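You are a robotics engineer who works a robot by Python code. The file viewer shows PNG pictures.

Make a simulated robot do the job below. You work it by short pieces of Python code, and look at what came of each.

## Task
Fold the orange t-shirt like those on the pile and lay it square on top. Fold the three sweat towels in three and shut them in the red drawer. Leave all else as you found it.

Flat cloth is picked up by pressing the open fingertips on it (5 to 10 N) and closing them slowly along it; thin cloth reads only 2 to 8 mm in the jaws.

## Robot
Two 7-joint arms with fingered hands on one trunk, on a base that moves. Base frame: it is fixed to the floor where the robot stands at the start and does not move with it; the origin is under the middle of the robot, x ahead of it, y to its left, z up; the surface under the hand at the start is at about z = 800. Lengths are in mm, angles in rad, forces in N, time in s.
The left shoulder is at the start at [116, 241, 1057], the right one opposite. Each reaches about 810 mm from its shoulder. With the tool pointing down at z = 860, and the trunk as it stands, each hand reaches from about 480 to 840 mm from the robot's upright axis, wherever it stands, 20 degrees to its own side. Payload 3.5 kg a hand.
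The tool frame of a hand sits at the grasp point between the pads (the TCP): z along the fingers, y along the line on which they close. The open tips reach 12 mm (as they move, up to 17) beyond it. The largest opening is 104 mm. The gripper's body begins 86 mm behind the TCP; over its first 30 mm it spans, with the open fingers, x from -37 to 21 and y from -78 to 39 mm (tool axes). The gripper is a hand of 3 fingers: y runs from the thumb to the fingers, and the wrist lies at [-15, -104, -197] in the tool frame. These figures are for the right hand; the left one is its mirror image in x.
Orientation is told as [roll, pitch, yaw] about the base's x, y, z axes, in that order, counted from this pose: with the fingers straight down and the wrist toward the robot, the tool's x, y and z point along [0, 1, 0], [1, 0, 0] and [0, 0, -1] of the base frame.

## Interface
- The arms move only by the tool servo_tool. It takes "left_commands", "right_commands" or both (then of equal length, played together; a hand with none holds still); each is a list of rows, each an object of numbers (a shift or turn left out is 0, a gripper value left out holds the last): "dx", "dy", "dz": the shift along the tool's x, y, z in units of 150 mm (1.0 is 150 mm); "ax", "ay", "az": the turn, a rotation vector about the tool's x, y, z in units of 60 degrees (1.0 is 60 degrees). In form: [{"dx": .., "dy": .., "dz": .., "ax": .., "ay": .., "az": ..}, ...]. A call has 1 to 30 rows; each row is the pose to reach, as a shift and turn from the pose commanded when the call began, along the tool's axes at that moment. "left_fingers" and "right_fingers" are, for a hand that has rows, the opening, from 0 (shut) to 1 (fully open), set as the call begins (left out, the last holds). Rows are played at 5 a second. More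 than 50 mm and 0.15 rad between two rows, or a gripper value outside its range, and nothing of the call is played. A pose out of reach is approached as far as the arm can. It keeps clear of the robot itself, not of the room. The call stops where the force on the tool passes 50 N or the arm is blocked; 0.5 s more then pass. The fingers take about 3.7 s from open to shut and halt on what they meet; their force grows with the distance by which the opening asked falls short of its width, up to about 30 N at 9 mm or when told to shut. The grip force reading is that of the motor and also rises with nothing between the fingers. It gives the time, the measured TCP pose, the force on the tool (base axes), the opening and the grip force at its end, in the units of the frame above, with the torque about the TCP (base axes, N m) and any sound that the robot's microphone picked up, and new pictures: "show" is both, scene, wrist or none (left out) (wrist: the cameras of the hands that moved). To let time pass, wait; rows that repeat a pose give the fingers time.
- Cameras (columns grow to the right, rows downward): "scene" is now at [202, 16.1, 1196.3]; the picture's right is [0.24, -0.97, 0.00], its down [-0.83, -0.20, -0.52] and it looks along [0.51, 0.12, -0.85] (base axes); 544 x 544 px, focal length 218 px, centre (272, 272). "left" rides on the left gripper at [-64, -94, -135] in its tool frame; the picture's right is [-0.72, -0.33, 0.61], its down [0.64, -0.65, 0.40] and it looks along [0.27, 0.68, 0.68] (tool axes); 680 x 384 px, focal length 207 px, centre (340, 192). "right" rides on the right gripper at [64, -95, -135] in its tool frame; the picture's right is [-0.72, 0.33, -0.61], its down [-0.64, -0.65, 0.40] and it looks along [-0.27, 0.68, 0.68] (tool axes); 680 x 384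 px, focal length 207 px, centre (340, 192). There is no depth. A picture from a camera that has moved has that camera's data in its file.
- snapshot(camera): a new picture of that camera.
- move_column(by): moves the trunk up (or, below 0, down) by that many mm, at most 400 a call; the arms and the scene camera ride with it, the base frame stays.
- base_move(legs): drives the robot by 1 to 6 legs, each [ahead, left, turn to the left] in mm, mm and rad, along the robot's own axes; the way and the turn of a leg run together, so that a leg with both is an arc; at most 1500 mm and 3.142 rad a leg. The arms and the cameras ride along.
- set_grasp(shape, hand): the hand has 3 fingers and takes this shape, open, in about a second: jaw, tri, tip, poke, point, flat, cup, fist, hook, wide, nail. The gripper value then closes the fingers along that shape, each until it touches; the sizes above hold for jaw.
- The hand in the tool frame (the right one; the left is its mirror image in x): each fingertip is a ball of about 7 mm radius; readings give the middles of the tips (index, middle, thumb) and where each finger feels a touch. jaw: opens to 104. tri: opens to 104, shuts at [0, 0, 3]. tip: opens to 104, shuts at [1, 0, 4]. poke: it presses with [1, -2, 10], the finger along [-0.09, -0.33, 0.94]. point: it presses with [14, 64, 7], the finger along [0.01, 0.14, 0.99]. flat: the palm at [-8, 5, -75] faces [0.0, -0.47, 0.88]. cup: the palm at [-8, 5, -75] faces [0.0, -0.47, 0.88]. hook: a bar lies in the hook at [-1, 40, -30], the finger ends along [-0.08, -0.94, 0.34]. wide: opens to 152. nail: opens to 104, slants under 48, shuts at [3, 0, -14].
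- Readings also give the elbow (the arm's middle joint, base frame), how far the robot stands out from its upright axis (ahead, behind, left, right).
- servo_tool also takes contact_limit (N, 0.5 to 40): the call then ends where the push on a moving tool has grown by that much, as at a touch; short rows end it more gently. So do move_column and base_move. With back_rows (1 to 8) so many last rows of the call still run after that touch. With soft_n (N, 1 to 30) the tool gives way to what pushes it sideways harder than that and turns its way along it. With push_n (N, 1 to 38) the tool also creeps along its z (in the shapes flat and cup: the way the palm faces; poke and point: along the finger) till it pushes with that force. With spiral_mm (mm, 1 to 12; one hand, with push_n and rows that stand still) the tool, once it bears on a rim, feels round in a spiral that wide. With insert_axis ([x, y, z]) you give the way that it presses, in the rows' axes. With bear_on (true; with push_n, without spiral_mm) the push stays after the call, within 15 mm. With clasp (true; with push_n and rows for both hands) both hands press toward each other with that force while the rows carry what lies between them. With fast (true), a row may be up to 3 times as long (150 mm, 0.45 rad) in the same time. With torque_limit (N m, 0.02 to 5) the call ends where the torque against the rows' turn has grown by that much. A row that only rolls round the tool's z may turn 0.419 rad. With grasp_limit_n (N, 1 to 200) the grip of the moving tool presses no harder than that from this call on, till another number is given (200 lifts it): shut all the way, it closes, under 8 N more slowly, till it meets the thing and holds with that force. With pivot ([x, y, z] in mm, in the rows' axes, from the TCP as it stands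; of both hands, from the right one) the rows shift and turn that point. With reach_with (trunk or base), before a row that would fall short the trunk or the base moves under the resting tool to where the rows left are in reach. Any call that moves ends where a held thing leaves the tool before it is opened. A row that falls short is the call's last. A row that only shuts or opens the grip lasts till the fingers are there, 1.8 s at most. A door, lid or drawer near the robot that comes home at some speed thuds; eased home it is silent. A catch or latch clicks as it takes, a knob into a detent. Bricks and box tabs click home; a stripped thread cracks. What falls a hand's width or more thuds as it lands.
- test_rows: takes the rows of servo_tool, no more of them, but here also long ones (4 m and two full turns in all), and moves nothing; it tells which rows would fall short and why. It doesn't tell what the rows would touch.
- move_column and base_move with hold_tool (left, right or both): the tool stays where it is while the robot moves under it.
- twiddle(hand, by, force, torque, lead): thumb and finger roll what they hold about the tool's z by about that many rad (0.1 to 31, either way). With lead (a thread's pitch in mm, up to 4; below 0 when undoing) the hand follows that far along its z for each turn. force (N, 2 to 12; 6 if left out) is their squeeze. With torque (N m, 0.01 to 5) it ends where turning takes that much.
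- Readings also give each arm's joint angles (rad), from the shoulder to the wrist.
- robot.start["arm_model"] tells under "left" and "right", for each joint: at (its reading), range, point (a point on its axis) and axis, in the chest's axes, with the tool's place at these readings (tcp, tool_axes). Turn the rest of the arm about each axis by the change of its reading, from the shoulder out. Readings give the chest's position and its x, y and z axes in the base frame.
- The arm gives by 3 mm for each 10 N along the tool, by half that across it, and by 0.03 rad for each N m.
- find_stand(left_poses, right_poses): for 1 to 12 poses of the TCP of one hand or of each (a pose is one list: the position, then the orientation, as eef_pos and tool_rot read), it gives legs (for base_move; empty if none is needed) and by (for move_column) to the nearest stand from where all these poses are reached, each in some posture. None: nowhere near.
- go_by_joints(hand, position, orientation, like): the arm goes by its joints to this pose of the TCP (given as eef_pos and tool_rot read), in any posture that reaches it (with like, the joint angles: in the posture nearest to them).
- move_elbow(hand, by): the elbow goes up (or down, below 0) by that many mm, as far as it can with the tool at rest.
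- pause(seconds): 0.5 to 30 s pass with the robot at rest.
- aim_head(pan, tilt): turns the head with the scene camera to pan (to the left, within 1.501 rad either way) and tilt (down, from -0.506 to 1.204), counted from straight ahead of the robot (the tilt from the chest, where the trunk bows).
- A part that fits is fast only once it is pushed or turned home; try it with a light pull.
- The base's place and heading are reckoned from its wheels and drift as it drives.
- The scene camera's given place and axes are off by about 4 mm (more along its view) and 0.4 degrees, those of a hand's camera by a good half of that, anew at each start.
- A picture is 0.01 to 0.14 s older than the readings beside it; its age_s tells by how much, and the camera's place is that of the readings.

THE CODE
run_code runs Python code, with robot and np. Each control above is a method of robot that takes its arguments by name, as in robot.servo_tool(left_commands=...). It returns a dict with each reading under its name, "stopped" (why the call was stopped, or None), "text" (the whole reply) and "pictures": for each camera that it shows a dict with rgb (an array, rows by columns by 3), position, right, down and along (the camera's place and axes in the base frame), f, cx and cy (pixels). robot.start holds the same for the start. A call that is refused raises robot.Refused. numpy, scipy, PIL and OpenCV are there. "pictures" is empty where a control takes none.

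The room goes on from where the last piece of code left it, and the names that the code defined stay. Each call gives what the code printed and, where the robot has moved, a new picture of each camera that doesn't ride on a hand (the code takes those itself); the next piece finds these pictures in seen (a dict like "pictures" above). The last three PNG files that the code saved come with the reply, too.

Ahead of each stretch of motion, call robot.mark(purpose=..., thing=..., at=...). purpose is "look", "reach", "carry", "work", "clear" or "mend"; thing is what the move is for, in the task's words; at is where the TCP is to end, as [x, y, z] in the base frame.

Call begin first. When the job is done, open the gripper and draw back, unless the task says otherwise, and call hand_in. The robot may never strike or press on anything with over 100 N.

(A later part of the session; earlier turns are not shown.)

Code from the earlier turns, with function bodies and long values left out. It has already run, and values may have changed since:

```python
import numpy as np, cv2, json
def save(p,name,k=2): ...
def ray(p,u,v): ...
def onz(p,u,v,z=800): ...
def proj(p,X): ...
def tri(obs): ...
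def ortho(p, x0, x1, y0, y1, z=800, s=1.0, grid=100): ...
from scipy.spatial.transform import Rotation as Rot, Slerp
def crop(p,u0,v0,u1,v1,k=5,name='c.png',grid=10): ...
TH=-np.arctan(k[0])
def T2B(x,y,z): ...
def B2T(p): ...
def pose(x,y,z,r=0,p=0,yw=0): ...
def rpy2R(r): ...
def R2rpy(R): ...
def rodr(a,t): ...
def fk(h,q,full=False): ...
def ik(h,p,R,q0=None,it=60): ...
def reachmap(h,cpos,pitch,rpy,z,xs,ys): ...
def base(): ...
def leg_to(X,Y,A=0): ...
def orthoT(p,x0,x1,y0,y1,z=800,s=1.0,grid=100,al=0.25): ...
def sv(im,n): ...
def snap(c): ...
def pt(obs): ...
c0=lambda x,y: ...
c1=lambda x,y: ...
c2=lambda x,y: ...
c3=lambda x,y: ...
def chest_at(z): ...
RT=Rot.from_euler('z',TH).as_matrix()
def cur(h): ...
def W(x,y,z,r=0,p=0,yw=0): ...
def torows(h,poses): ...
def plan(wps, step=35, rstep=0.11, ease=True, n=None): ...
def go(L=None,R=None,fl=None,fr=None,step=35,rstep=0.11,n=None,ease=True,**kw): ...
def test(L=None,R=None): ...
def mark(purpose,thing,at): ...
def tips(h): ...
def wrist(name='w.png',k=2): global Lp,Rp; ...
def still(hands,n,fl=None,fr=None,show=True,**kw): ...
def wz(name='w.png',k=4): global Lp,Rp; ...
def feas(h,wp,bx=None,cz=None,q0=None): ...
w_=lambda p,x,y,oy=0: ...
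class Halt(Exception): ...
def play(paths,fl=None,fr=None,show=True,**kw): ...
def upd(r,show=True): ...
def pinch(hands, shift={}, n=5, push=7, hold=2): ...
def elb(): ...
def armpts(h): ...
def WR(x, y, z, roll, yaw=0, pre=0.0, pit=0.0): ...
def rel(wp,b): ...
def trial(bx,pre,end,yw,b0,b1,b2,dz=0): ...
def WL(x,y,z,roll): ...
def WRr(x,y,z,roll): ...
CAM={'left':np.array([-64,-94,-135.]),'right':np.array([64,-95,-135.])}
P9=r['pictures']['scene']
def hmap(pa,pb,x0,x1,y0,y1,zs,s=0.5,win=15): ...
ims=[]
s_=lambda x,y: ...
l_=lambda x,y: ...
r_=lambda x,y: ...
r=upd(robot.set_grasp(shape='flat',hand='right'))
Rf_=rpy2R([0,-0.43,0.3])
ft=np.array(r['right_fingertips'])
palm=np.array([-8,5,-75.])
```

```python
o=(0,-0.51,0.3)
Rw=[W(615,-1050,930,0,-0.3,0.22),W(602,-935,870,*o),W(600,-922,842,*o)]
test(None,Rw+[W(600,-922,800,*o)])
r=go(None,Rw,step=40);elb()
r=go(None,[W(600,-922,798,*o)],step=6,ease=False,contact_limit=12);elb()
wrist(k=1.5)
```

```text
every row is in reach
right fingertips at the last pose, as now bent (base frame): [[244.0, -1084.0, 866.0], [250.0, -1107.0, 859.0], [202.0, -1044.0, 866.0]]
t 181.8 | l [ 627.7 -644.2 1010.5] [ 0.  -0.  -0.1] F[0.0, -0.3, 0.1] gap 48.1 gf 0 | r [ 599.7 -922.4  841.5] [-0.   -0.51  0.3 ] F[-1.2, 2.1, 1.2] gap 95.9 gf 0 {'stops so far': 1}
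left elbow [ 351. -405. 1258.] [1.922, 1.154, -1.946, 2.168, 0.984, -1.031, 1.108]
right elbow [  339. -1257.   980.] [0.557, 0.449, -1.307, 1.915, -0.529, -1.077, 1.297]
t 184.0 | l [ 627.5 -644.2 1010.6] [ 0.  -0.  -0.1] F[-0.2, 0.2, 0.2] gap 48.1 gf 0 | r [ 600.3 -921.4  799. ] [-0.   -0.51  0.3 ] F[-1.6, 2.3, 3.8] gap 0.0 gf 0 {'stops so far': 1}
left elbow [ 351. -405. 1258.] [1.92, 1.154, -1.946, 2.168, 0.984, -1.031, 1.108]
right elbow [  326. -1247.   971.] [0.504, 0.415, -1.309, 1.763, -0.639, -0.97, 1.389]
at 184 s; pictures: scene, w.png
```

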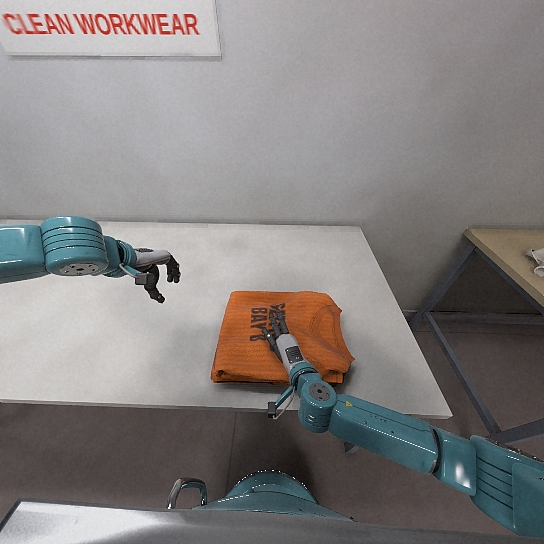

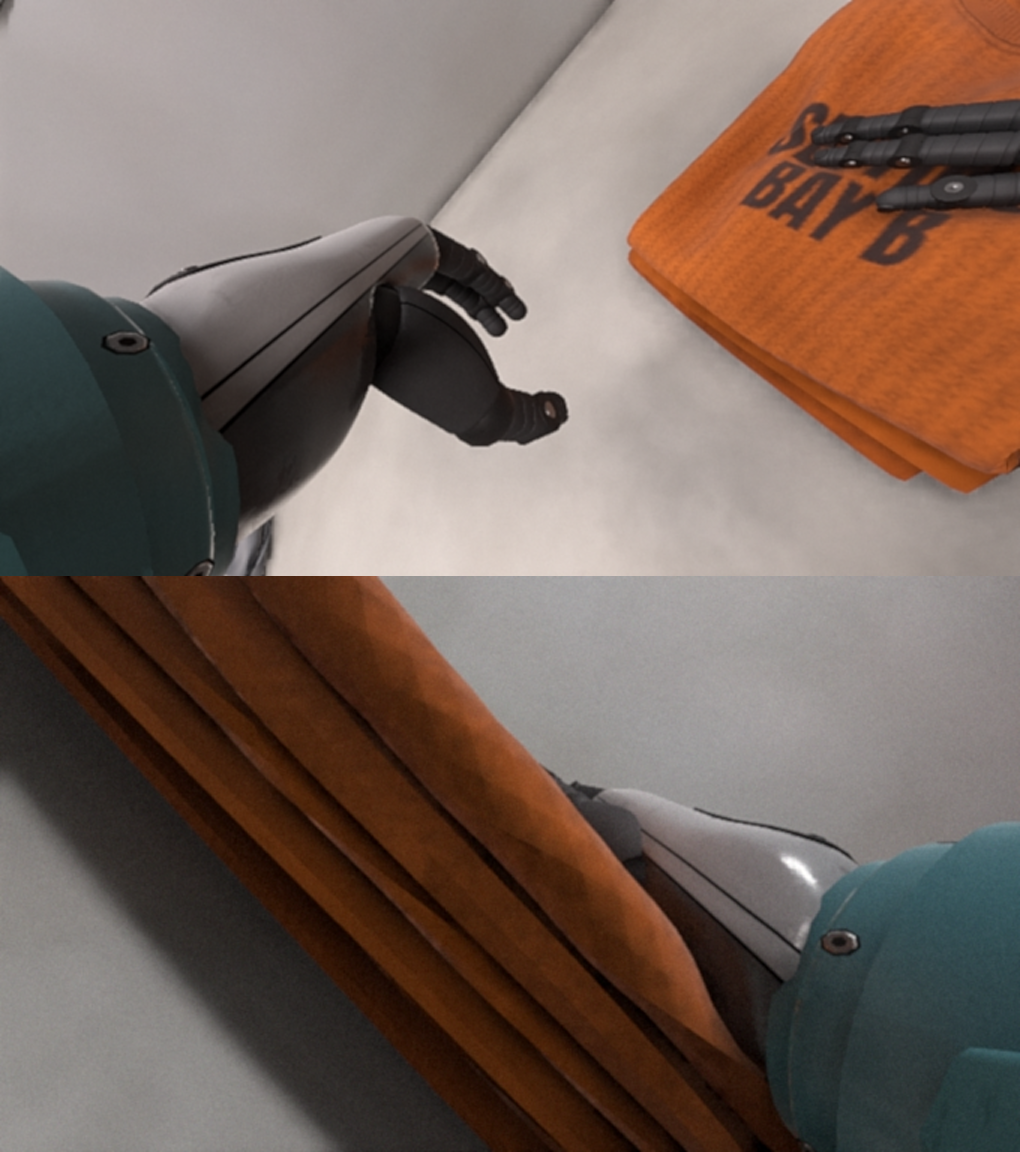

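```python
r=go(None,[W(600,-922,793,*o)],step=2,ease=False,contact_limit=8)
mark('clear','orange t-shirt',(628,-1170,1010))
r=go(None,[W(600,-922,850,*o),W(610,-1020,940,0,-0.3,0.22),W(628,-1170,1010,0,0,0.1)],step=40)
r=upd(robot.set_grasp(shape='jaw',hand='right'))
P10=snap('scene');wrist(k=1.5)
sv(np.hstack([orthoT(P10,440,830,-1160,-690,s=1.6,z=860,grid=50),orthoT(Lp,440,830,-1160,-690,s=1.6,z=860,grid=50)]),'o1.png')
```

```text
t 185.7 | l [ 627.4 -644.1 1010.5] [ 0.  -0.  -0.1] F[0.1, -0.3, 0.8] gap 48.1 gf 0 | r [ 599.6 -922.   794.5] [ 0.   -0.51  0.3 ] F[-1.4, 3.1, 5.2] gap 0.0 gf 0 {'stops so far': 1}
t 188.5 | l [ 627.5 -644.2 1010.5] [ 0.  -0.  -0.1] F[0.5, -0.4, 0.6] gap 48.1 gf 0 | r [  629.  -1171.1  1008.3] [0.  0.  0.1] F[0.4, 0.8, -0.4] gap 0.0 gf 0 {'stops so far': 1}
t 189.4 | l [ 627.6 -644.3 1010.5] [ 0.  -0.  -0.1] F[0.6, -0.4, 0.4] gap 48.1 gf 0 | r [  628.9 -1170.6  1007.9] [-0.   0.   0.1] F[0.3, 0.8, -0.5] gap 97.8 gf 0 {'stops so far': 1}
at 190 s; pictures: scene, w.png, o1.png
```

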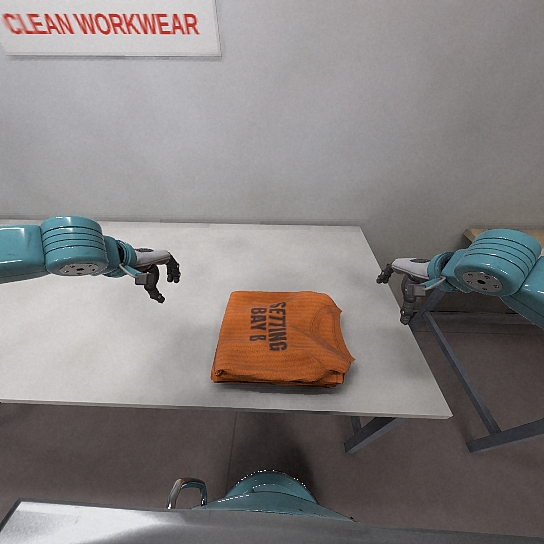

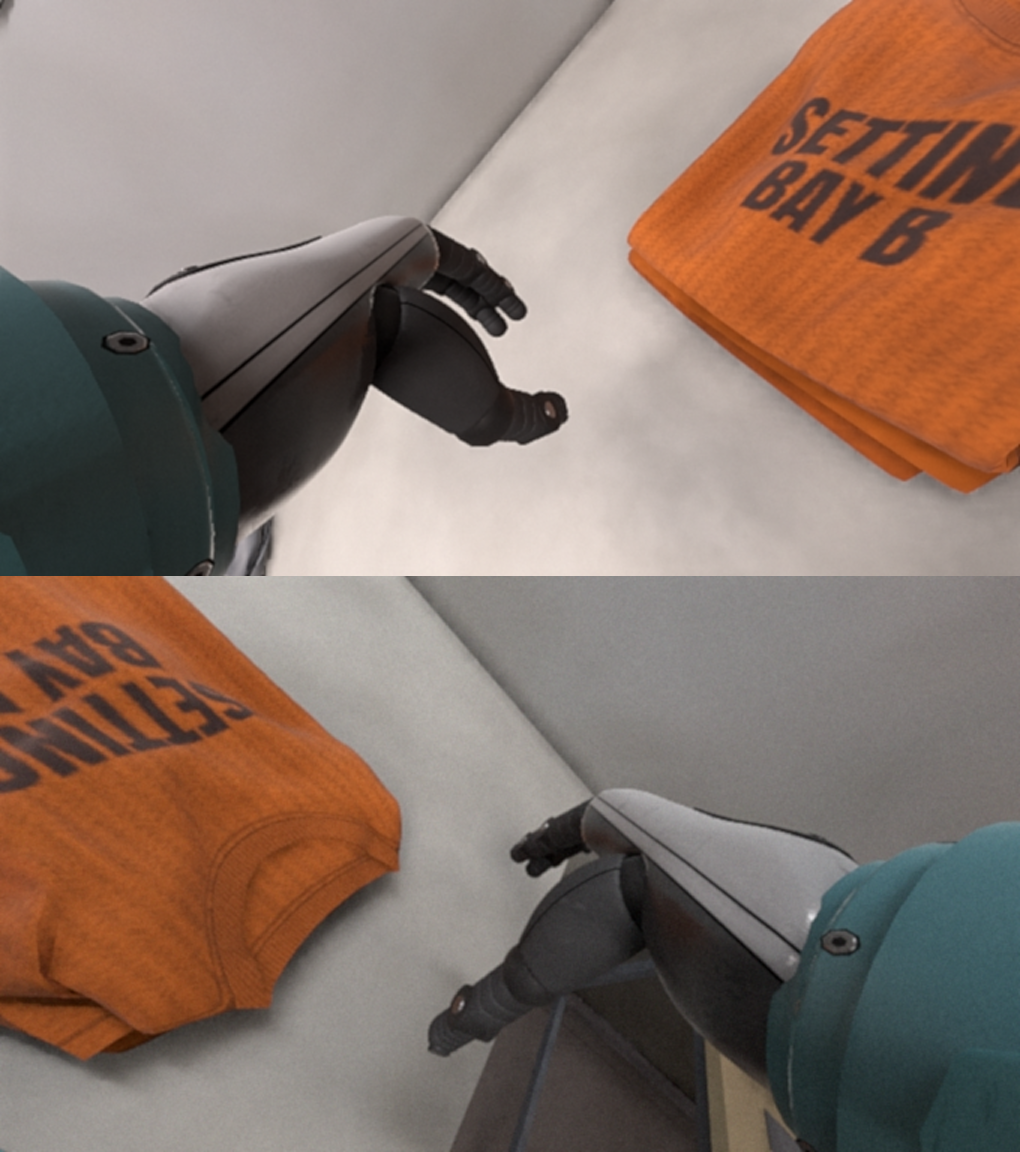

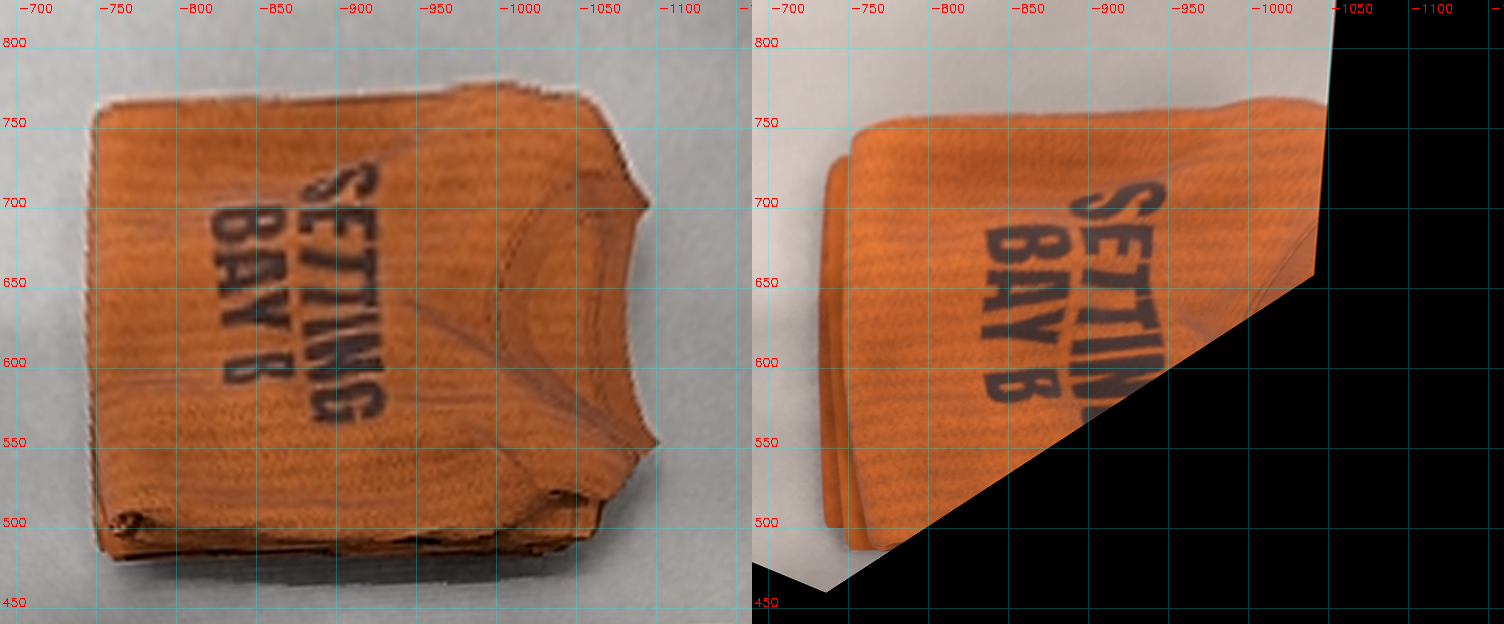

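```python
mark('reach','sweat towels',(660,500,1010))
r=upd(robot.base_move(legs=[leg_to(170,250,0)]));print(base());elb()
Q0=r['pictures']['scene'];sv(orthoT(Q0,380,1150,-100,700,s=1.5,z=812,grid=50,al=0.15),'o1.png');wrist(k=2)
crop(Q0,100,200,420,460,k=4,name='c0.png')
```

```text
t 195.7 | l [ 648.9  554.  1010.4] [ 0.   -0.   -0.09] F[0.6, 0.0, 0.3] gap 48.1 gf 0 | r [ 656.    27.5 1008.1] [-0.    0.    0.11] F[0.3, 0.4, -0.2] gap 96.6 gf 0 {'stops so far': 1}
[173.14940796 279.98889714   0.01508622]
left elbow [ 370.  789. 1258.] [1.922, 1.154, -1.946, 2.168, 0.984, -1.031, 1.108]
right elbow [ 379. -205. 1133.] [0.951, 1.033, -0.801, 2.166, 0.86, -1.424, 0.829]
at 197 s; pictures: scene, o1.png, w.png, c0.png
```

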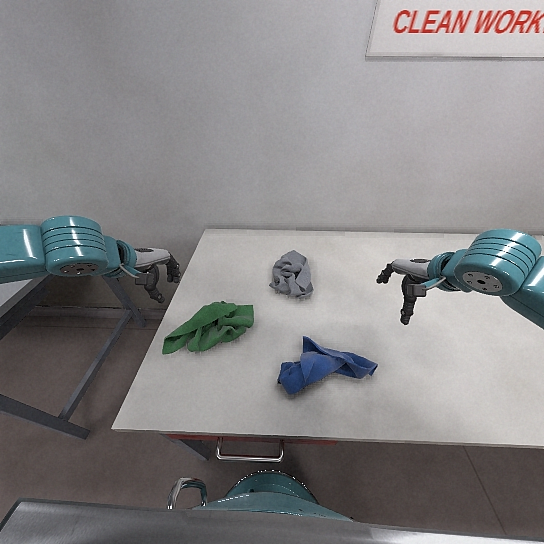

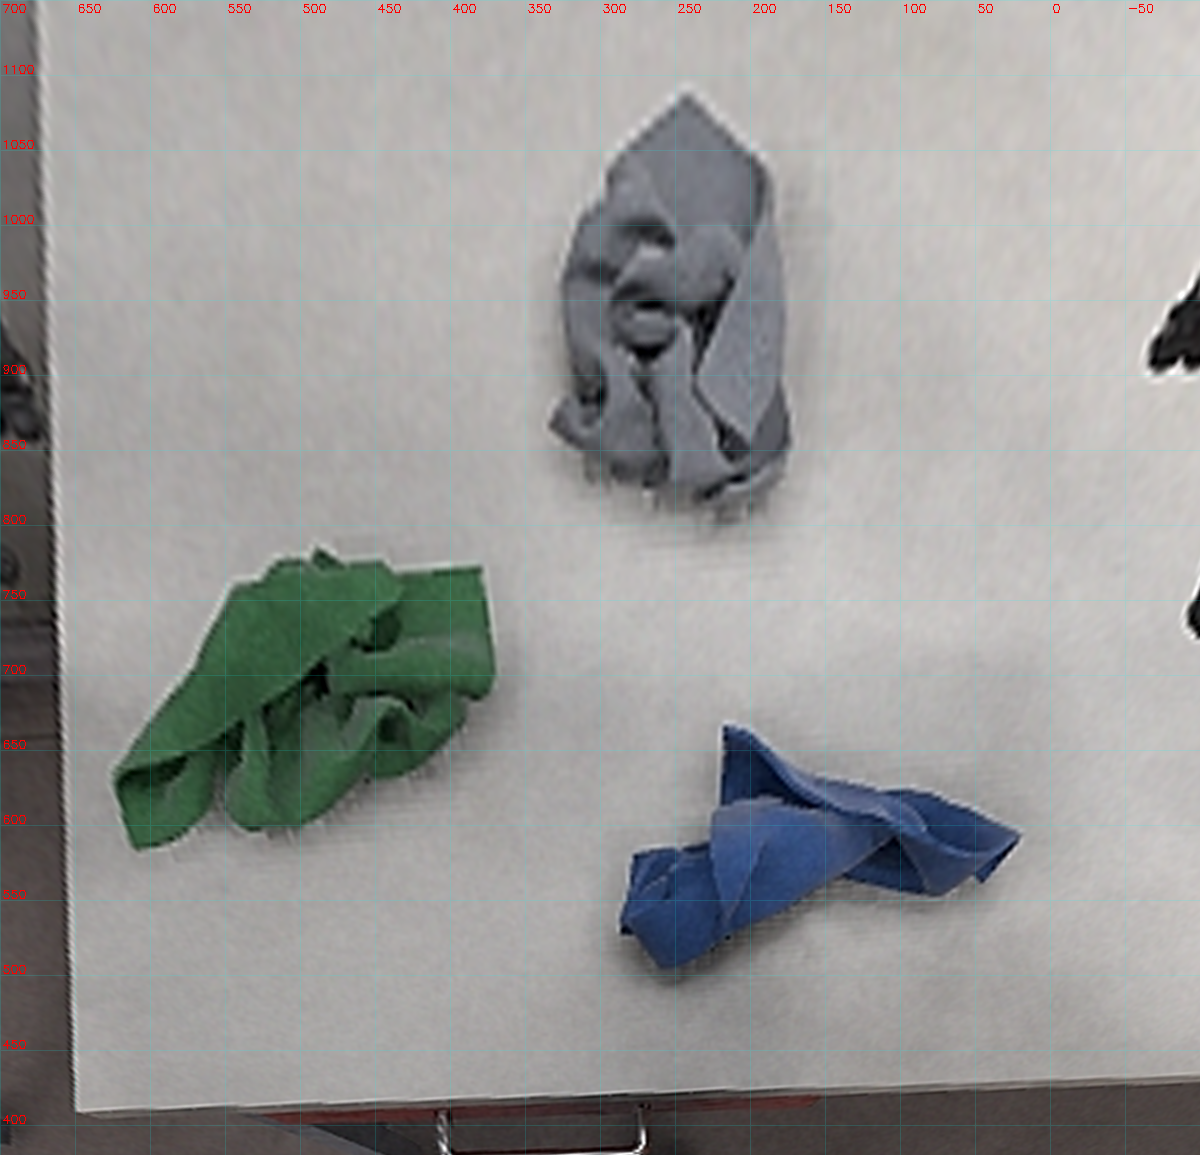

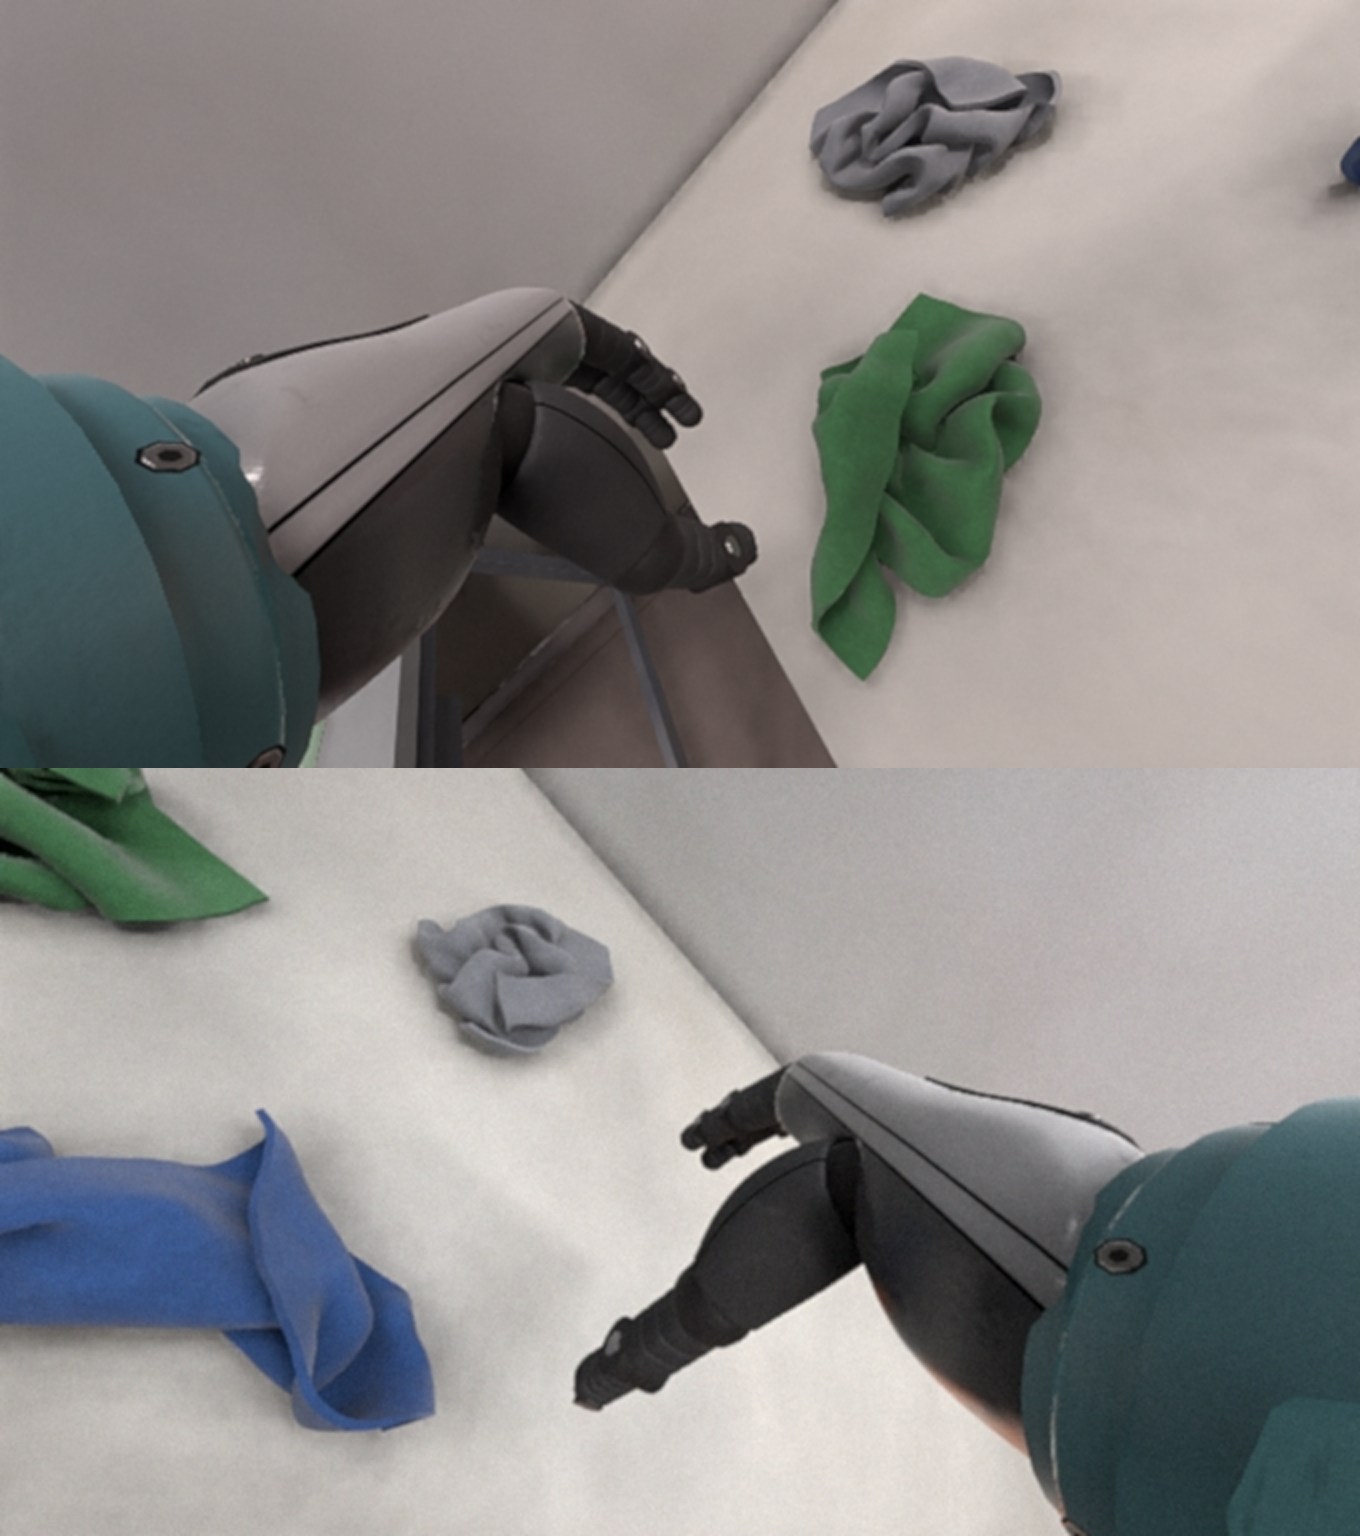

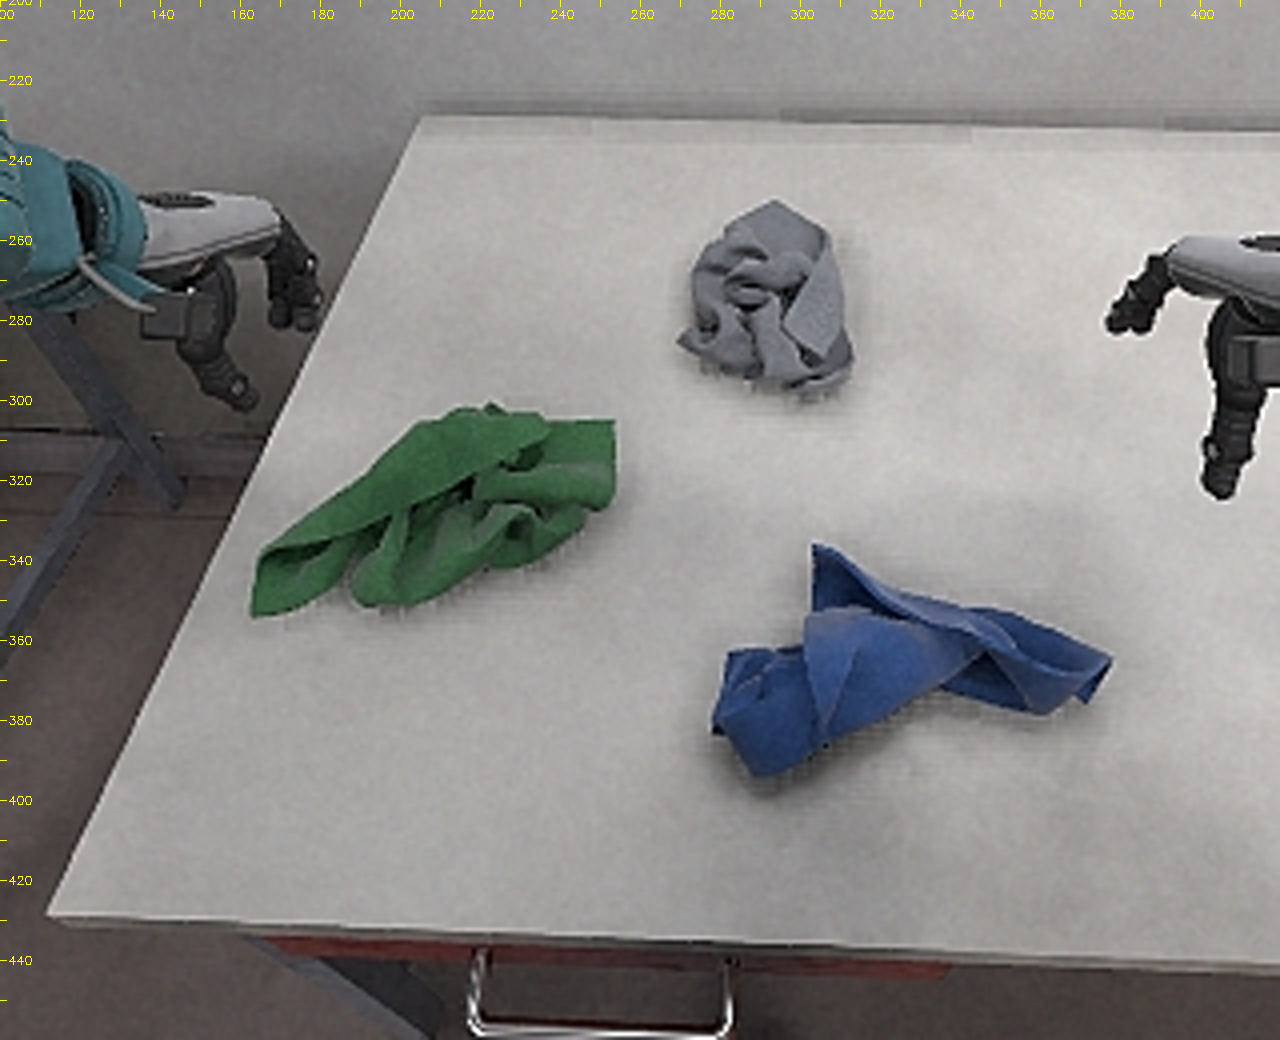

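```python
OFF=np.zeros(2)
def T2B(x,y,z): return np.array([x*np.cos(TH)-y*np.sin(TH)+OFF[0],x*np.sin(TH)+y*np.cos(TH)+OFF[1],z])
def B2T(p):
    a,b=p[0]-OFF[0],p[1]-OFF[1];return np.array([a*np.cos(TH)+b*np.sin(TH),-a*np.sin(TH)+b*np.cos(TH),p[2]])
def edgefit(p,y0,y1,x0=380,x1=480):
    g=cv2.cvtColor(orthoT(p,x0,x1,y0,y1,z=800,s=1,grid=0),cv2.COLOR_RGB2GRAY).astype(float)
    g=cv2.GaussianBlur(g,(0,0),1.2);d=g[:-1]-g[1:];i=d.argmax(0);ok=(d.max(0)>6)&(g[np.maximum(i-5,0),np.arange(len(i))]>140)
    X=x1-(i+1.0);Y=y1-np.arange(len(i))-0.5
    for _ in range(4):
        k=np.polyfit(Y[ok],X[ok],1);e=abs(np.polyval(k,Y)-X);ok&=e<max(2,2*np.median(e[ok]))
    return k,ok.sum()
def recal(p,y0,y1,corner=None):
    global TH,OFF,RT
    k,n=edgefit(p,y0,y1);ym=(y0+y1)/2;print('edge',k,n,'at middle',np.polyval(k,ym))
    anchor=T2B(np.polyval(k,ym),ym,0)[:2]
    TH-=np.arctan(k[0]);RT=Rot.from_euler('z',TH).as_matrix();OFF=np.zeros(2);OFF=anchor-T2B(443,ym,0)[:2]
    if corner is not None:
        c=B2T(onz(p,*corner));OFF=OFF+RT[:2,:2]@[0,c[1]-650]
recal(Q0,-200,640,corner=(111.7,428.3));print(base(),cur('left')[0],cur('right')[0])
sv(orthoT(Q0,380,1150,-100,700,s=1.3,z=800,grid=50,al=0.15),'o1.png')
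crop(Q0,268,325,388,405,k=10,name='c0.png');crop(Rp,0,150,240,350,k=5,name='c1.png')
```

```text
edge [ -0.03234486 432.115843  ] 742 at middle 424.99997484195075
[193.22038958 281.0481011   -0.01724736] [ 677.59851151  539.53975472 1010.4       ] [ 667.6279605    13.09520103 1008.1       ]
at 197 s; pictures: o1.png, c0.png, c1.png
```

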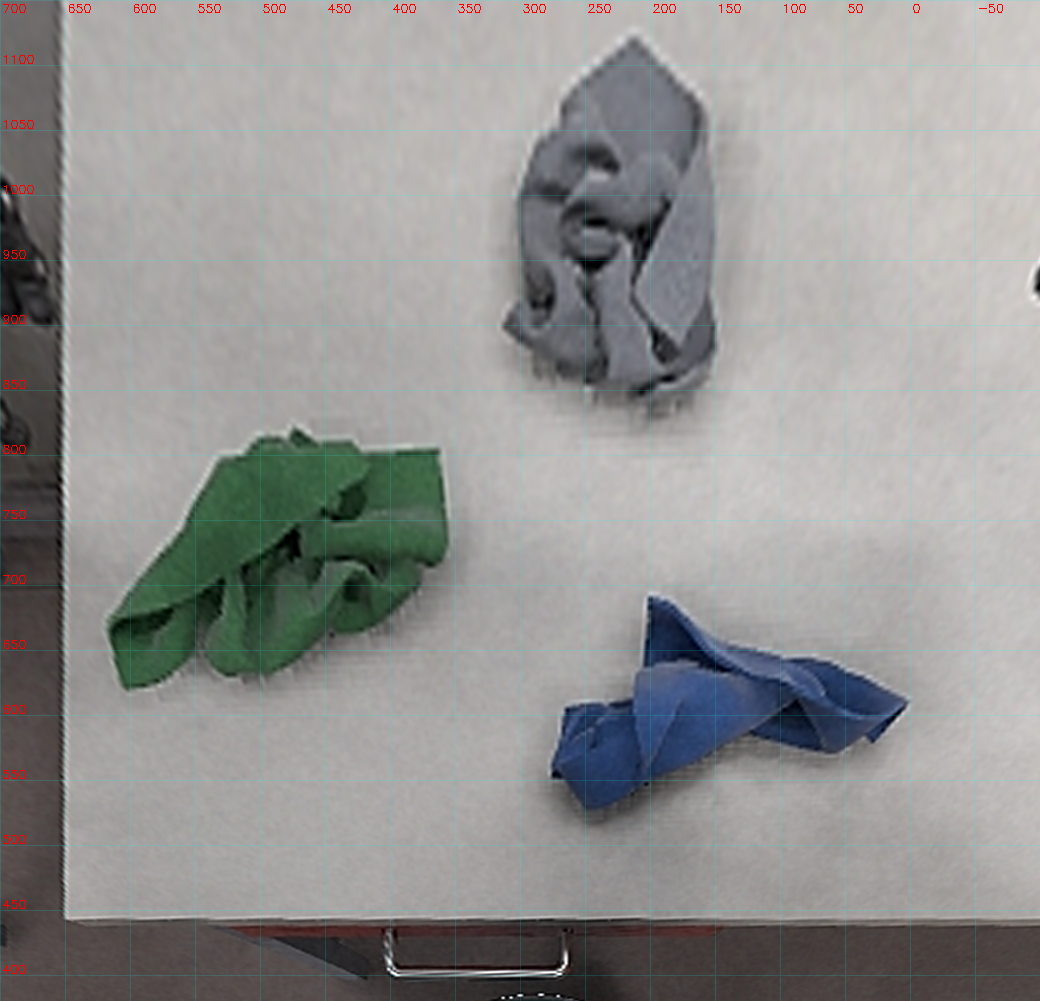

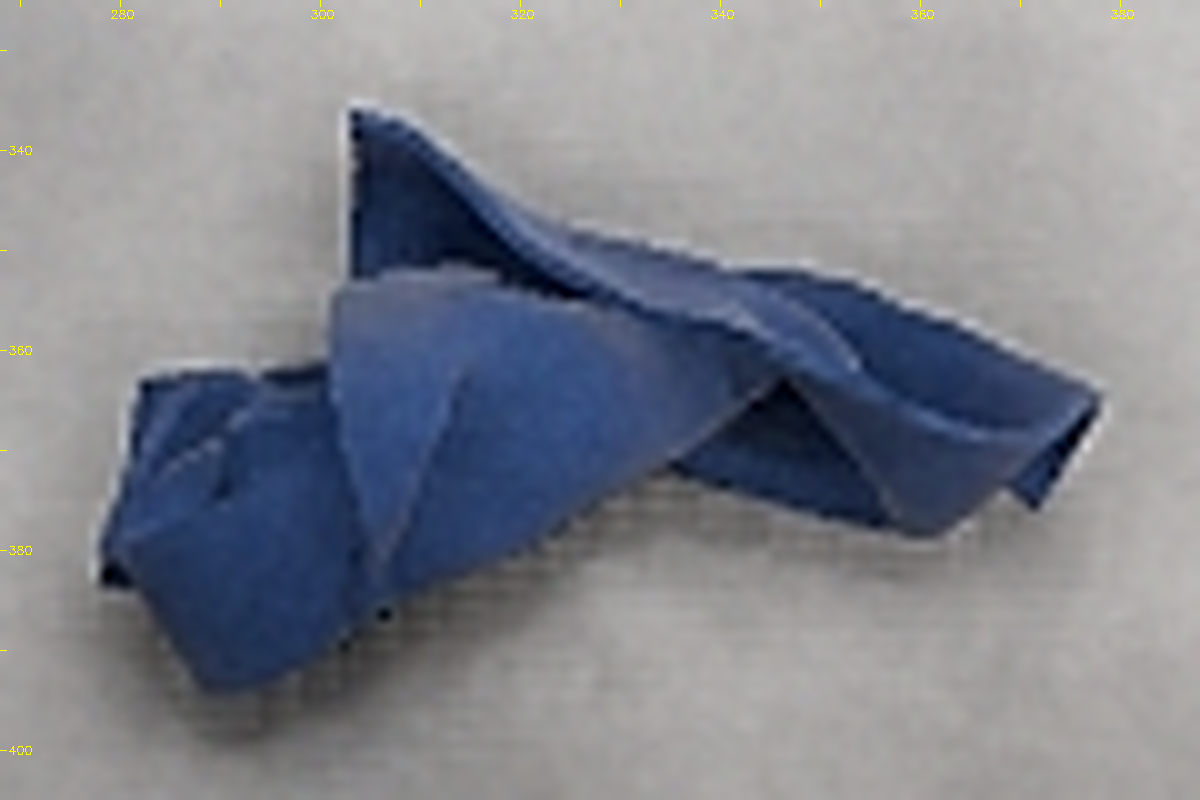

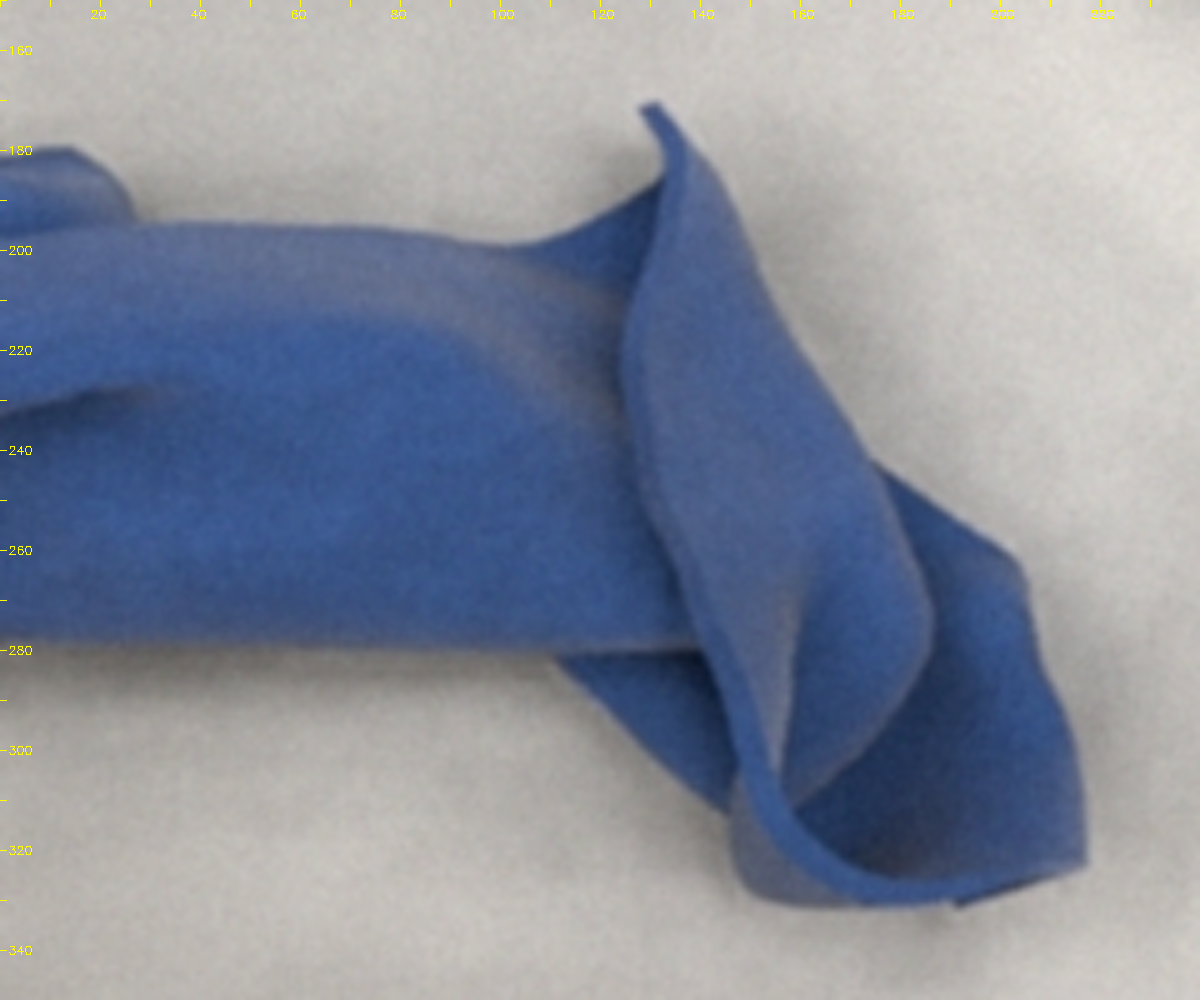

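```python
s_=lambda x,y:(Q0,268+x/10,325+y/10);r_=lambda x,y:(Rp,x/5,150+y/5)
print('E',pt([s_(352,108),r_(648,103)]))
print('fold',pt([s_(1100,397),r_(1088,862)]))
print('F',pt([s_(1037,510),r_(957,907)]))
def epi(pa,u,v,pb,zs=(800,810,820,830,840,850,860,870)):
    return [(z,proj(pb,onz(pa,u,v,z)).round(1).tolist(),B2T(onz(pa,u,v,z))[:2].round().tolist()) for z in zs]
for a in [(430,145),(520,235),(640,305),(760,345),(900,410),(990,437)]:
    print(a,[ (z,(np.array(q)*5-[0,750]).round().tolist(),w) for z,q,w in epi(*s_(*a),Rp,(820,835,850,865))])
c4=lambda x,y:(Q0,100+x/4,200+y/4);l2=lambda x,y:(Lp,x/2,y/2);r2=lambda x,y:(Rp,x/2,(y-768)/2)
print('gA',pt([c4(252,616),l2(863,680)]));print('gC',pt([c4(615,421),l2(921,293),r2(269,899)]));print('gB',pt([c4(548,425),l2(917,331)]),pt([c4(540,414),l2(890,329)]));print('gD',pt([c4(490,404),l2(820,375)]))
print('grG',pt([c4(775,200),r2(609,950)]),'grH',pt([c4(822,368),l2(1027,98),r2(507,1030)]))
```

```text
E (array([662.9, 204.8, 840.2]), [array([0.7, 1.5]), array([ 1.8, -3.5])])
fold (array([594. ,  12.8, 829.5]), [array([1.4, 0.8]), array([-0.6, -3.3])])
F (array([576. ,  25.9, 801.4]), [array([1.3, 0.8]), array([-0.4, -3.2])])
(430, 145) [(820, [768.0, 176.0], [668.0, 182.0]), (835, [721.0, 164.0], [660.0, 184.0]), (850, [668.0, 148.0], [651.0, 187.0]), (865, [606.0, 130.0], [642.0, 190.0])]
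(520, 235) [(820, [737.0, 306.0], [641.0, 159.0]), (835, [686.0, 298.0], [633.0, 163.0]), (850, [628.0, 288.0], [625.0, 166.0]), (865, [560.0, 276.0], [617.0, 169.0])]
(640, 305) [(820, [766.0, 448.0], [622.0, 129.0]), (835, [715.0, 445.0], [614.0, 133.0]), (850, [656.0, 442.0], [607.0, 137.0]), (865, [588.0, 438.0], [600.0, 141.0])]
(760, 345) [(820, [837.0, 564.0], [612.0, 99.0]), (835, [789.0, 566.0], [604.0, 103.0]), (850, [734.0, 569.0], [597.0, 108.0]), (865, [669.0, 572.0], [590.0, 113.0])]
(900, 410) [(820, [894.0, 713.0], [595.0, 65.0]), (835, [848.0, 722.0], [588.0, 71.0]), (850, [794.0, 733.0], [582.0, 77.0]), (865, [731.0, 746.0], [575.0, 82.0])]
(990, 437) [(820, [949.0, 794.0], [589.0, 44.0]), (835, [905.0, 807.0], [582.0, 50.0]), (850, [854.0, 822.0], [576.0, 56.0]), (865, [795.0, 840.0], [569.0, 62.0])]
gA (array([606.8, 588.2, 829.1]), [array([ 0.1, -0. ]), array([-0.1,  0.2])])
gC (array([792. , 357.5, 808.3]), [array([0.9, 1.2]), array([-1.8, -0.1]), array([-0.6, -2. ])])
gB (array([733.3, 402.9, 875.2]), [array([-0.6,  1.5]), array([-1.9, -3.1])]) (array([749.2, 411. , 870.9]), [array([-0.3,  0.9]), array([-1.1, -1.7])])
gD (array([790.7, 464.1, 829.6]), [array([-0.4,  0.9]), array([-0.9, -1.6])])
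grG (array([1130.6,  211.7,  789.7]), [array([-0.2,  0.5]), array([ 0.8, -0.4])]) grH (array([848.1, 179. , 823.3]), [array([1.3, 0.3]), array([-2.4,  0.5]), array([-1.7, -0.8])])
at 197 s; pictures: none, as the robot has not moved
```

```python
def fixs(p):
    q=dict(p);q['position']=np.array(p['position'])+RT@[-5,-5,0];return q
def scene(): return fixs(snap('scene'))
mark('reach','blue sweat towel',(653,192,832))
r=upd(robot.base_move(legs=[leg_to(110,40,0)]));print(base())
Q1=scene();print(edgefit(Q1,-400,500))
Lw=[W(640,215,935,0,0,-0.6),W(655,194,890,0,0,-0.78)];Rw=[W(575,-190,985,0,0,0.2),W(560,-150,950,0,0,0.3)]
test(Lw+[W(655,194,830,0,0,-0.78)],Rw+[Rw[-1]])
r=go(Lw,Rw,fl=0.27,fr=0.4,step=30);elb()
wrist(k=2)
crop(Q1,140,290,300,390,k=8,name='c0.png')
```

```text
t 199.4 | l [ 587.7  307.2 1010.8] [ 0.  -0.  -0.1] F[0.0, -0.2, 0.1] gap 48.1 gf 0 | r [ 589.2 -219.3 1007.9] [-0.   0.   0.1] F[0.5, 0.4, -0.2] gap 96.6 gf 0 {'stops so far': 1}
[109.05742412  43.8862044    0.00675264]
(array([ -0.00089091, 437.36871266]), np.int64(713))
every row is in reach
left fingertips at the last pose, as now bent (base frame): [[674.0, -100.0, 826.0], [689.0, -94.0, 826.0], [654.0, -40.0, 827.0]]
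right fingertips at the last pose, as now bent (base frame): [[509.0, -351.0, 947.0], [508.0, -368.0, 946.0], [390.0, -347.0, 948.0]]
t 202.0 | l [654.9 193.8 890.1] [-0.    0.   -0.78] F[-0.2, -0.4, 0.5] gap 28.3 gf 0 | r [ 559.8 -149.6  950.5] [0.  0.  0.3] F[0.2, 0.0, -0.1] gap 40.7 gf 0 {'stops so far': 1}
left elbow [ 415.  454. 1214.] [1.656, 0.691, -2.03, 1.583, 1.393, -0.464, 0.232]
right elbow [ 316. -426. 1095.] [0.843, 0.922, -0.913, 2.225, 0.703, -1.34, 0.796]
at 202 s; pictures: scene, w.png, c0.png
```

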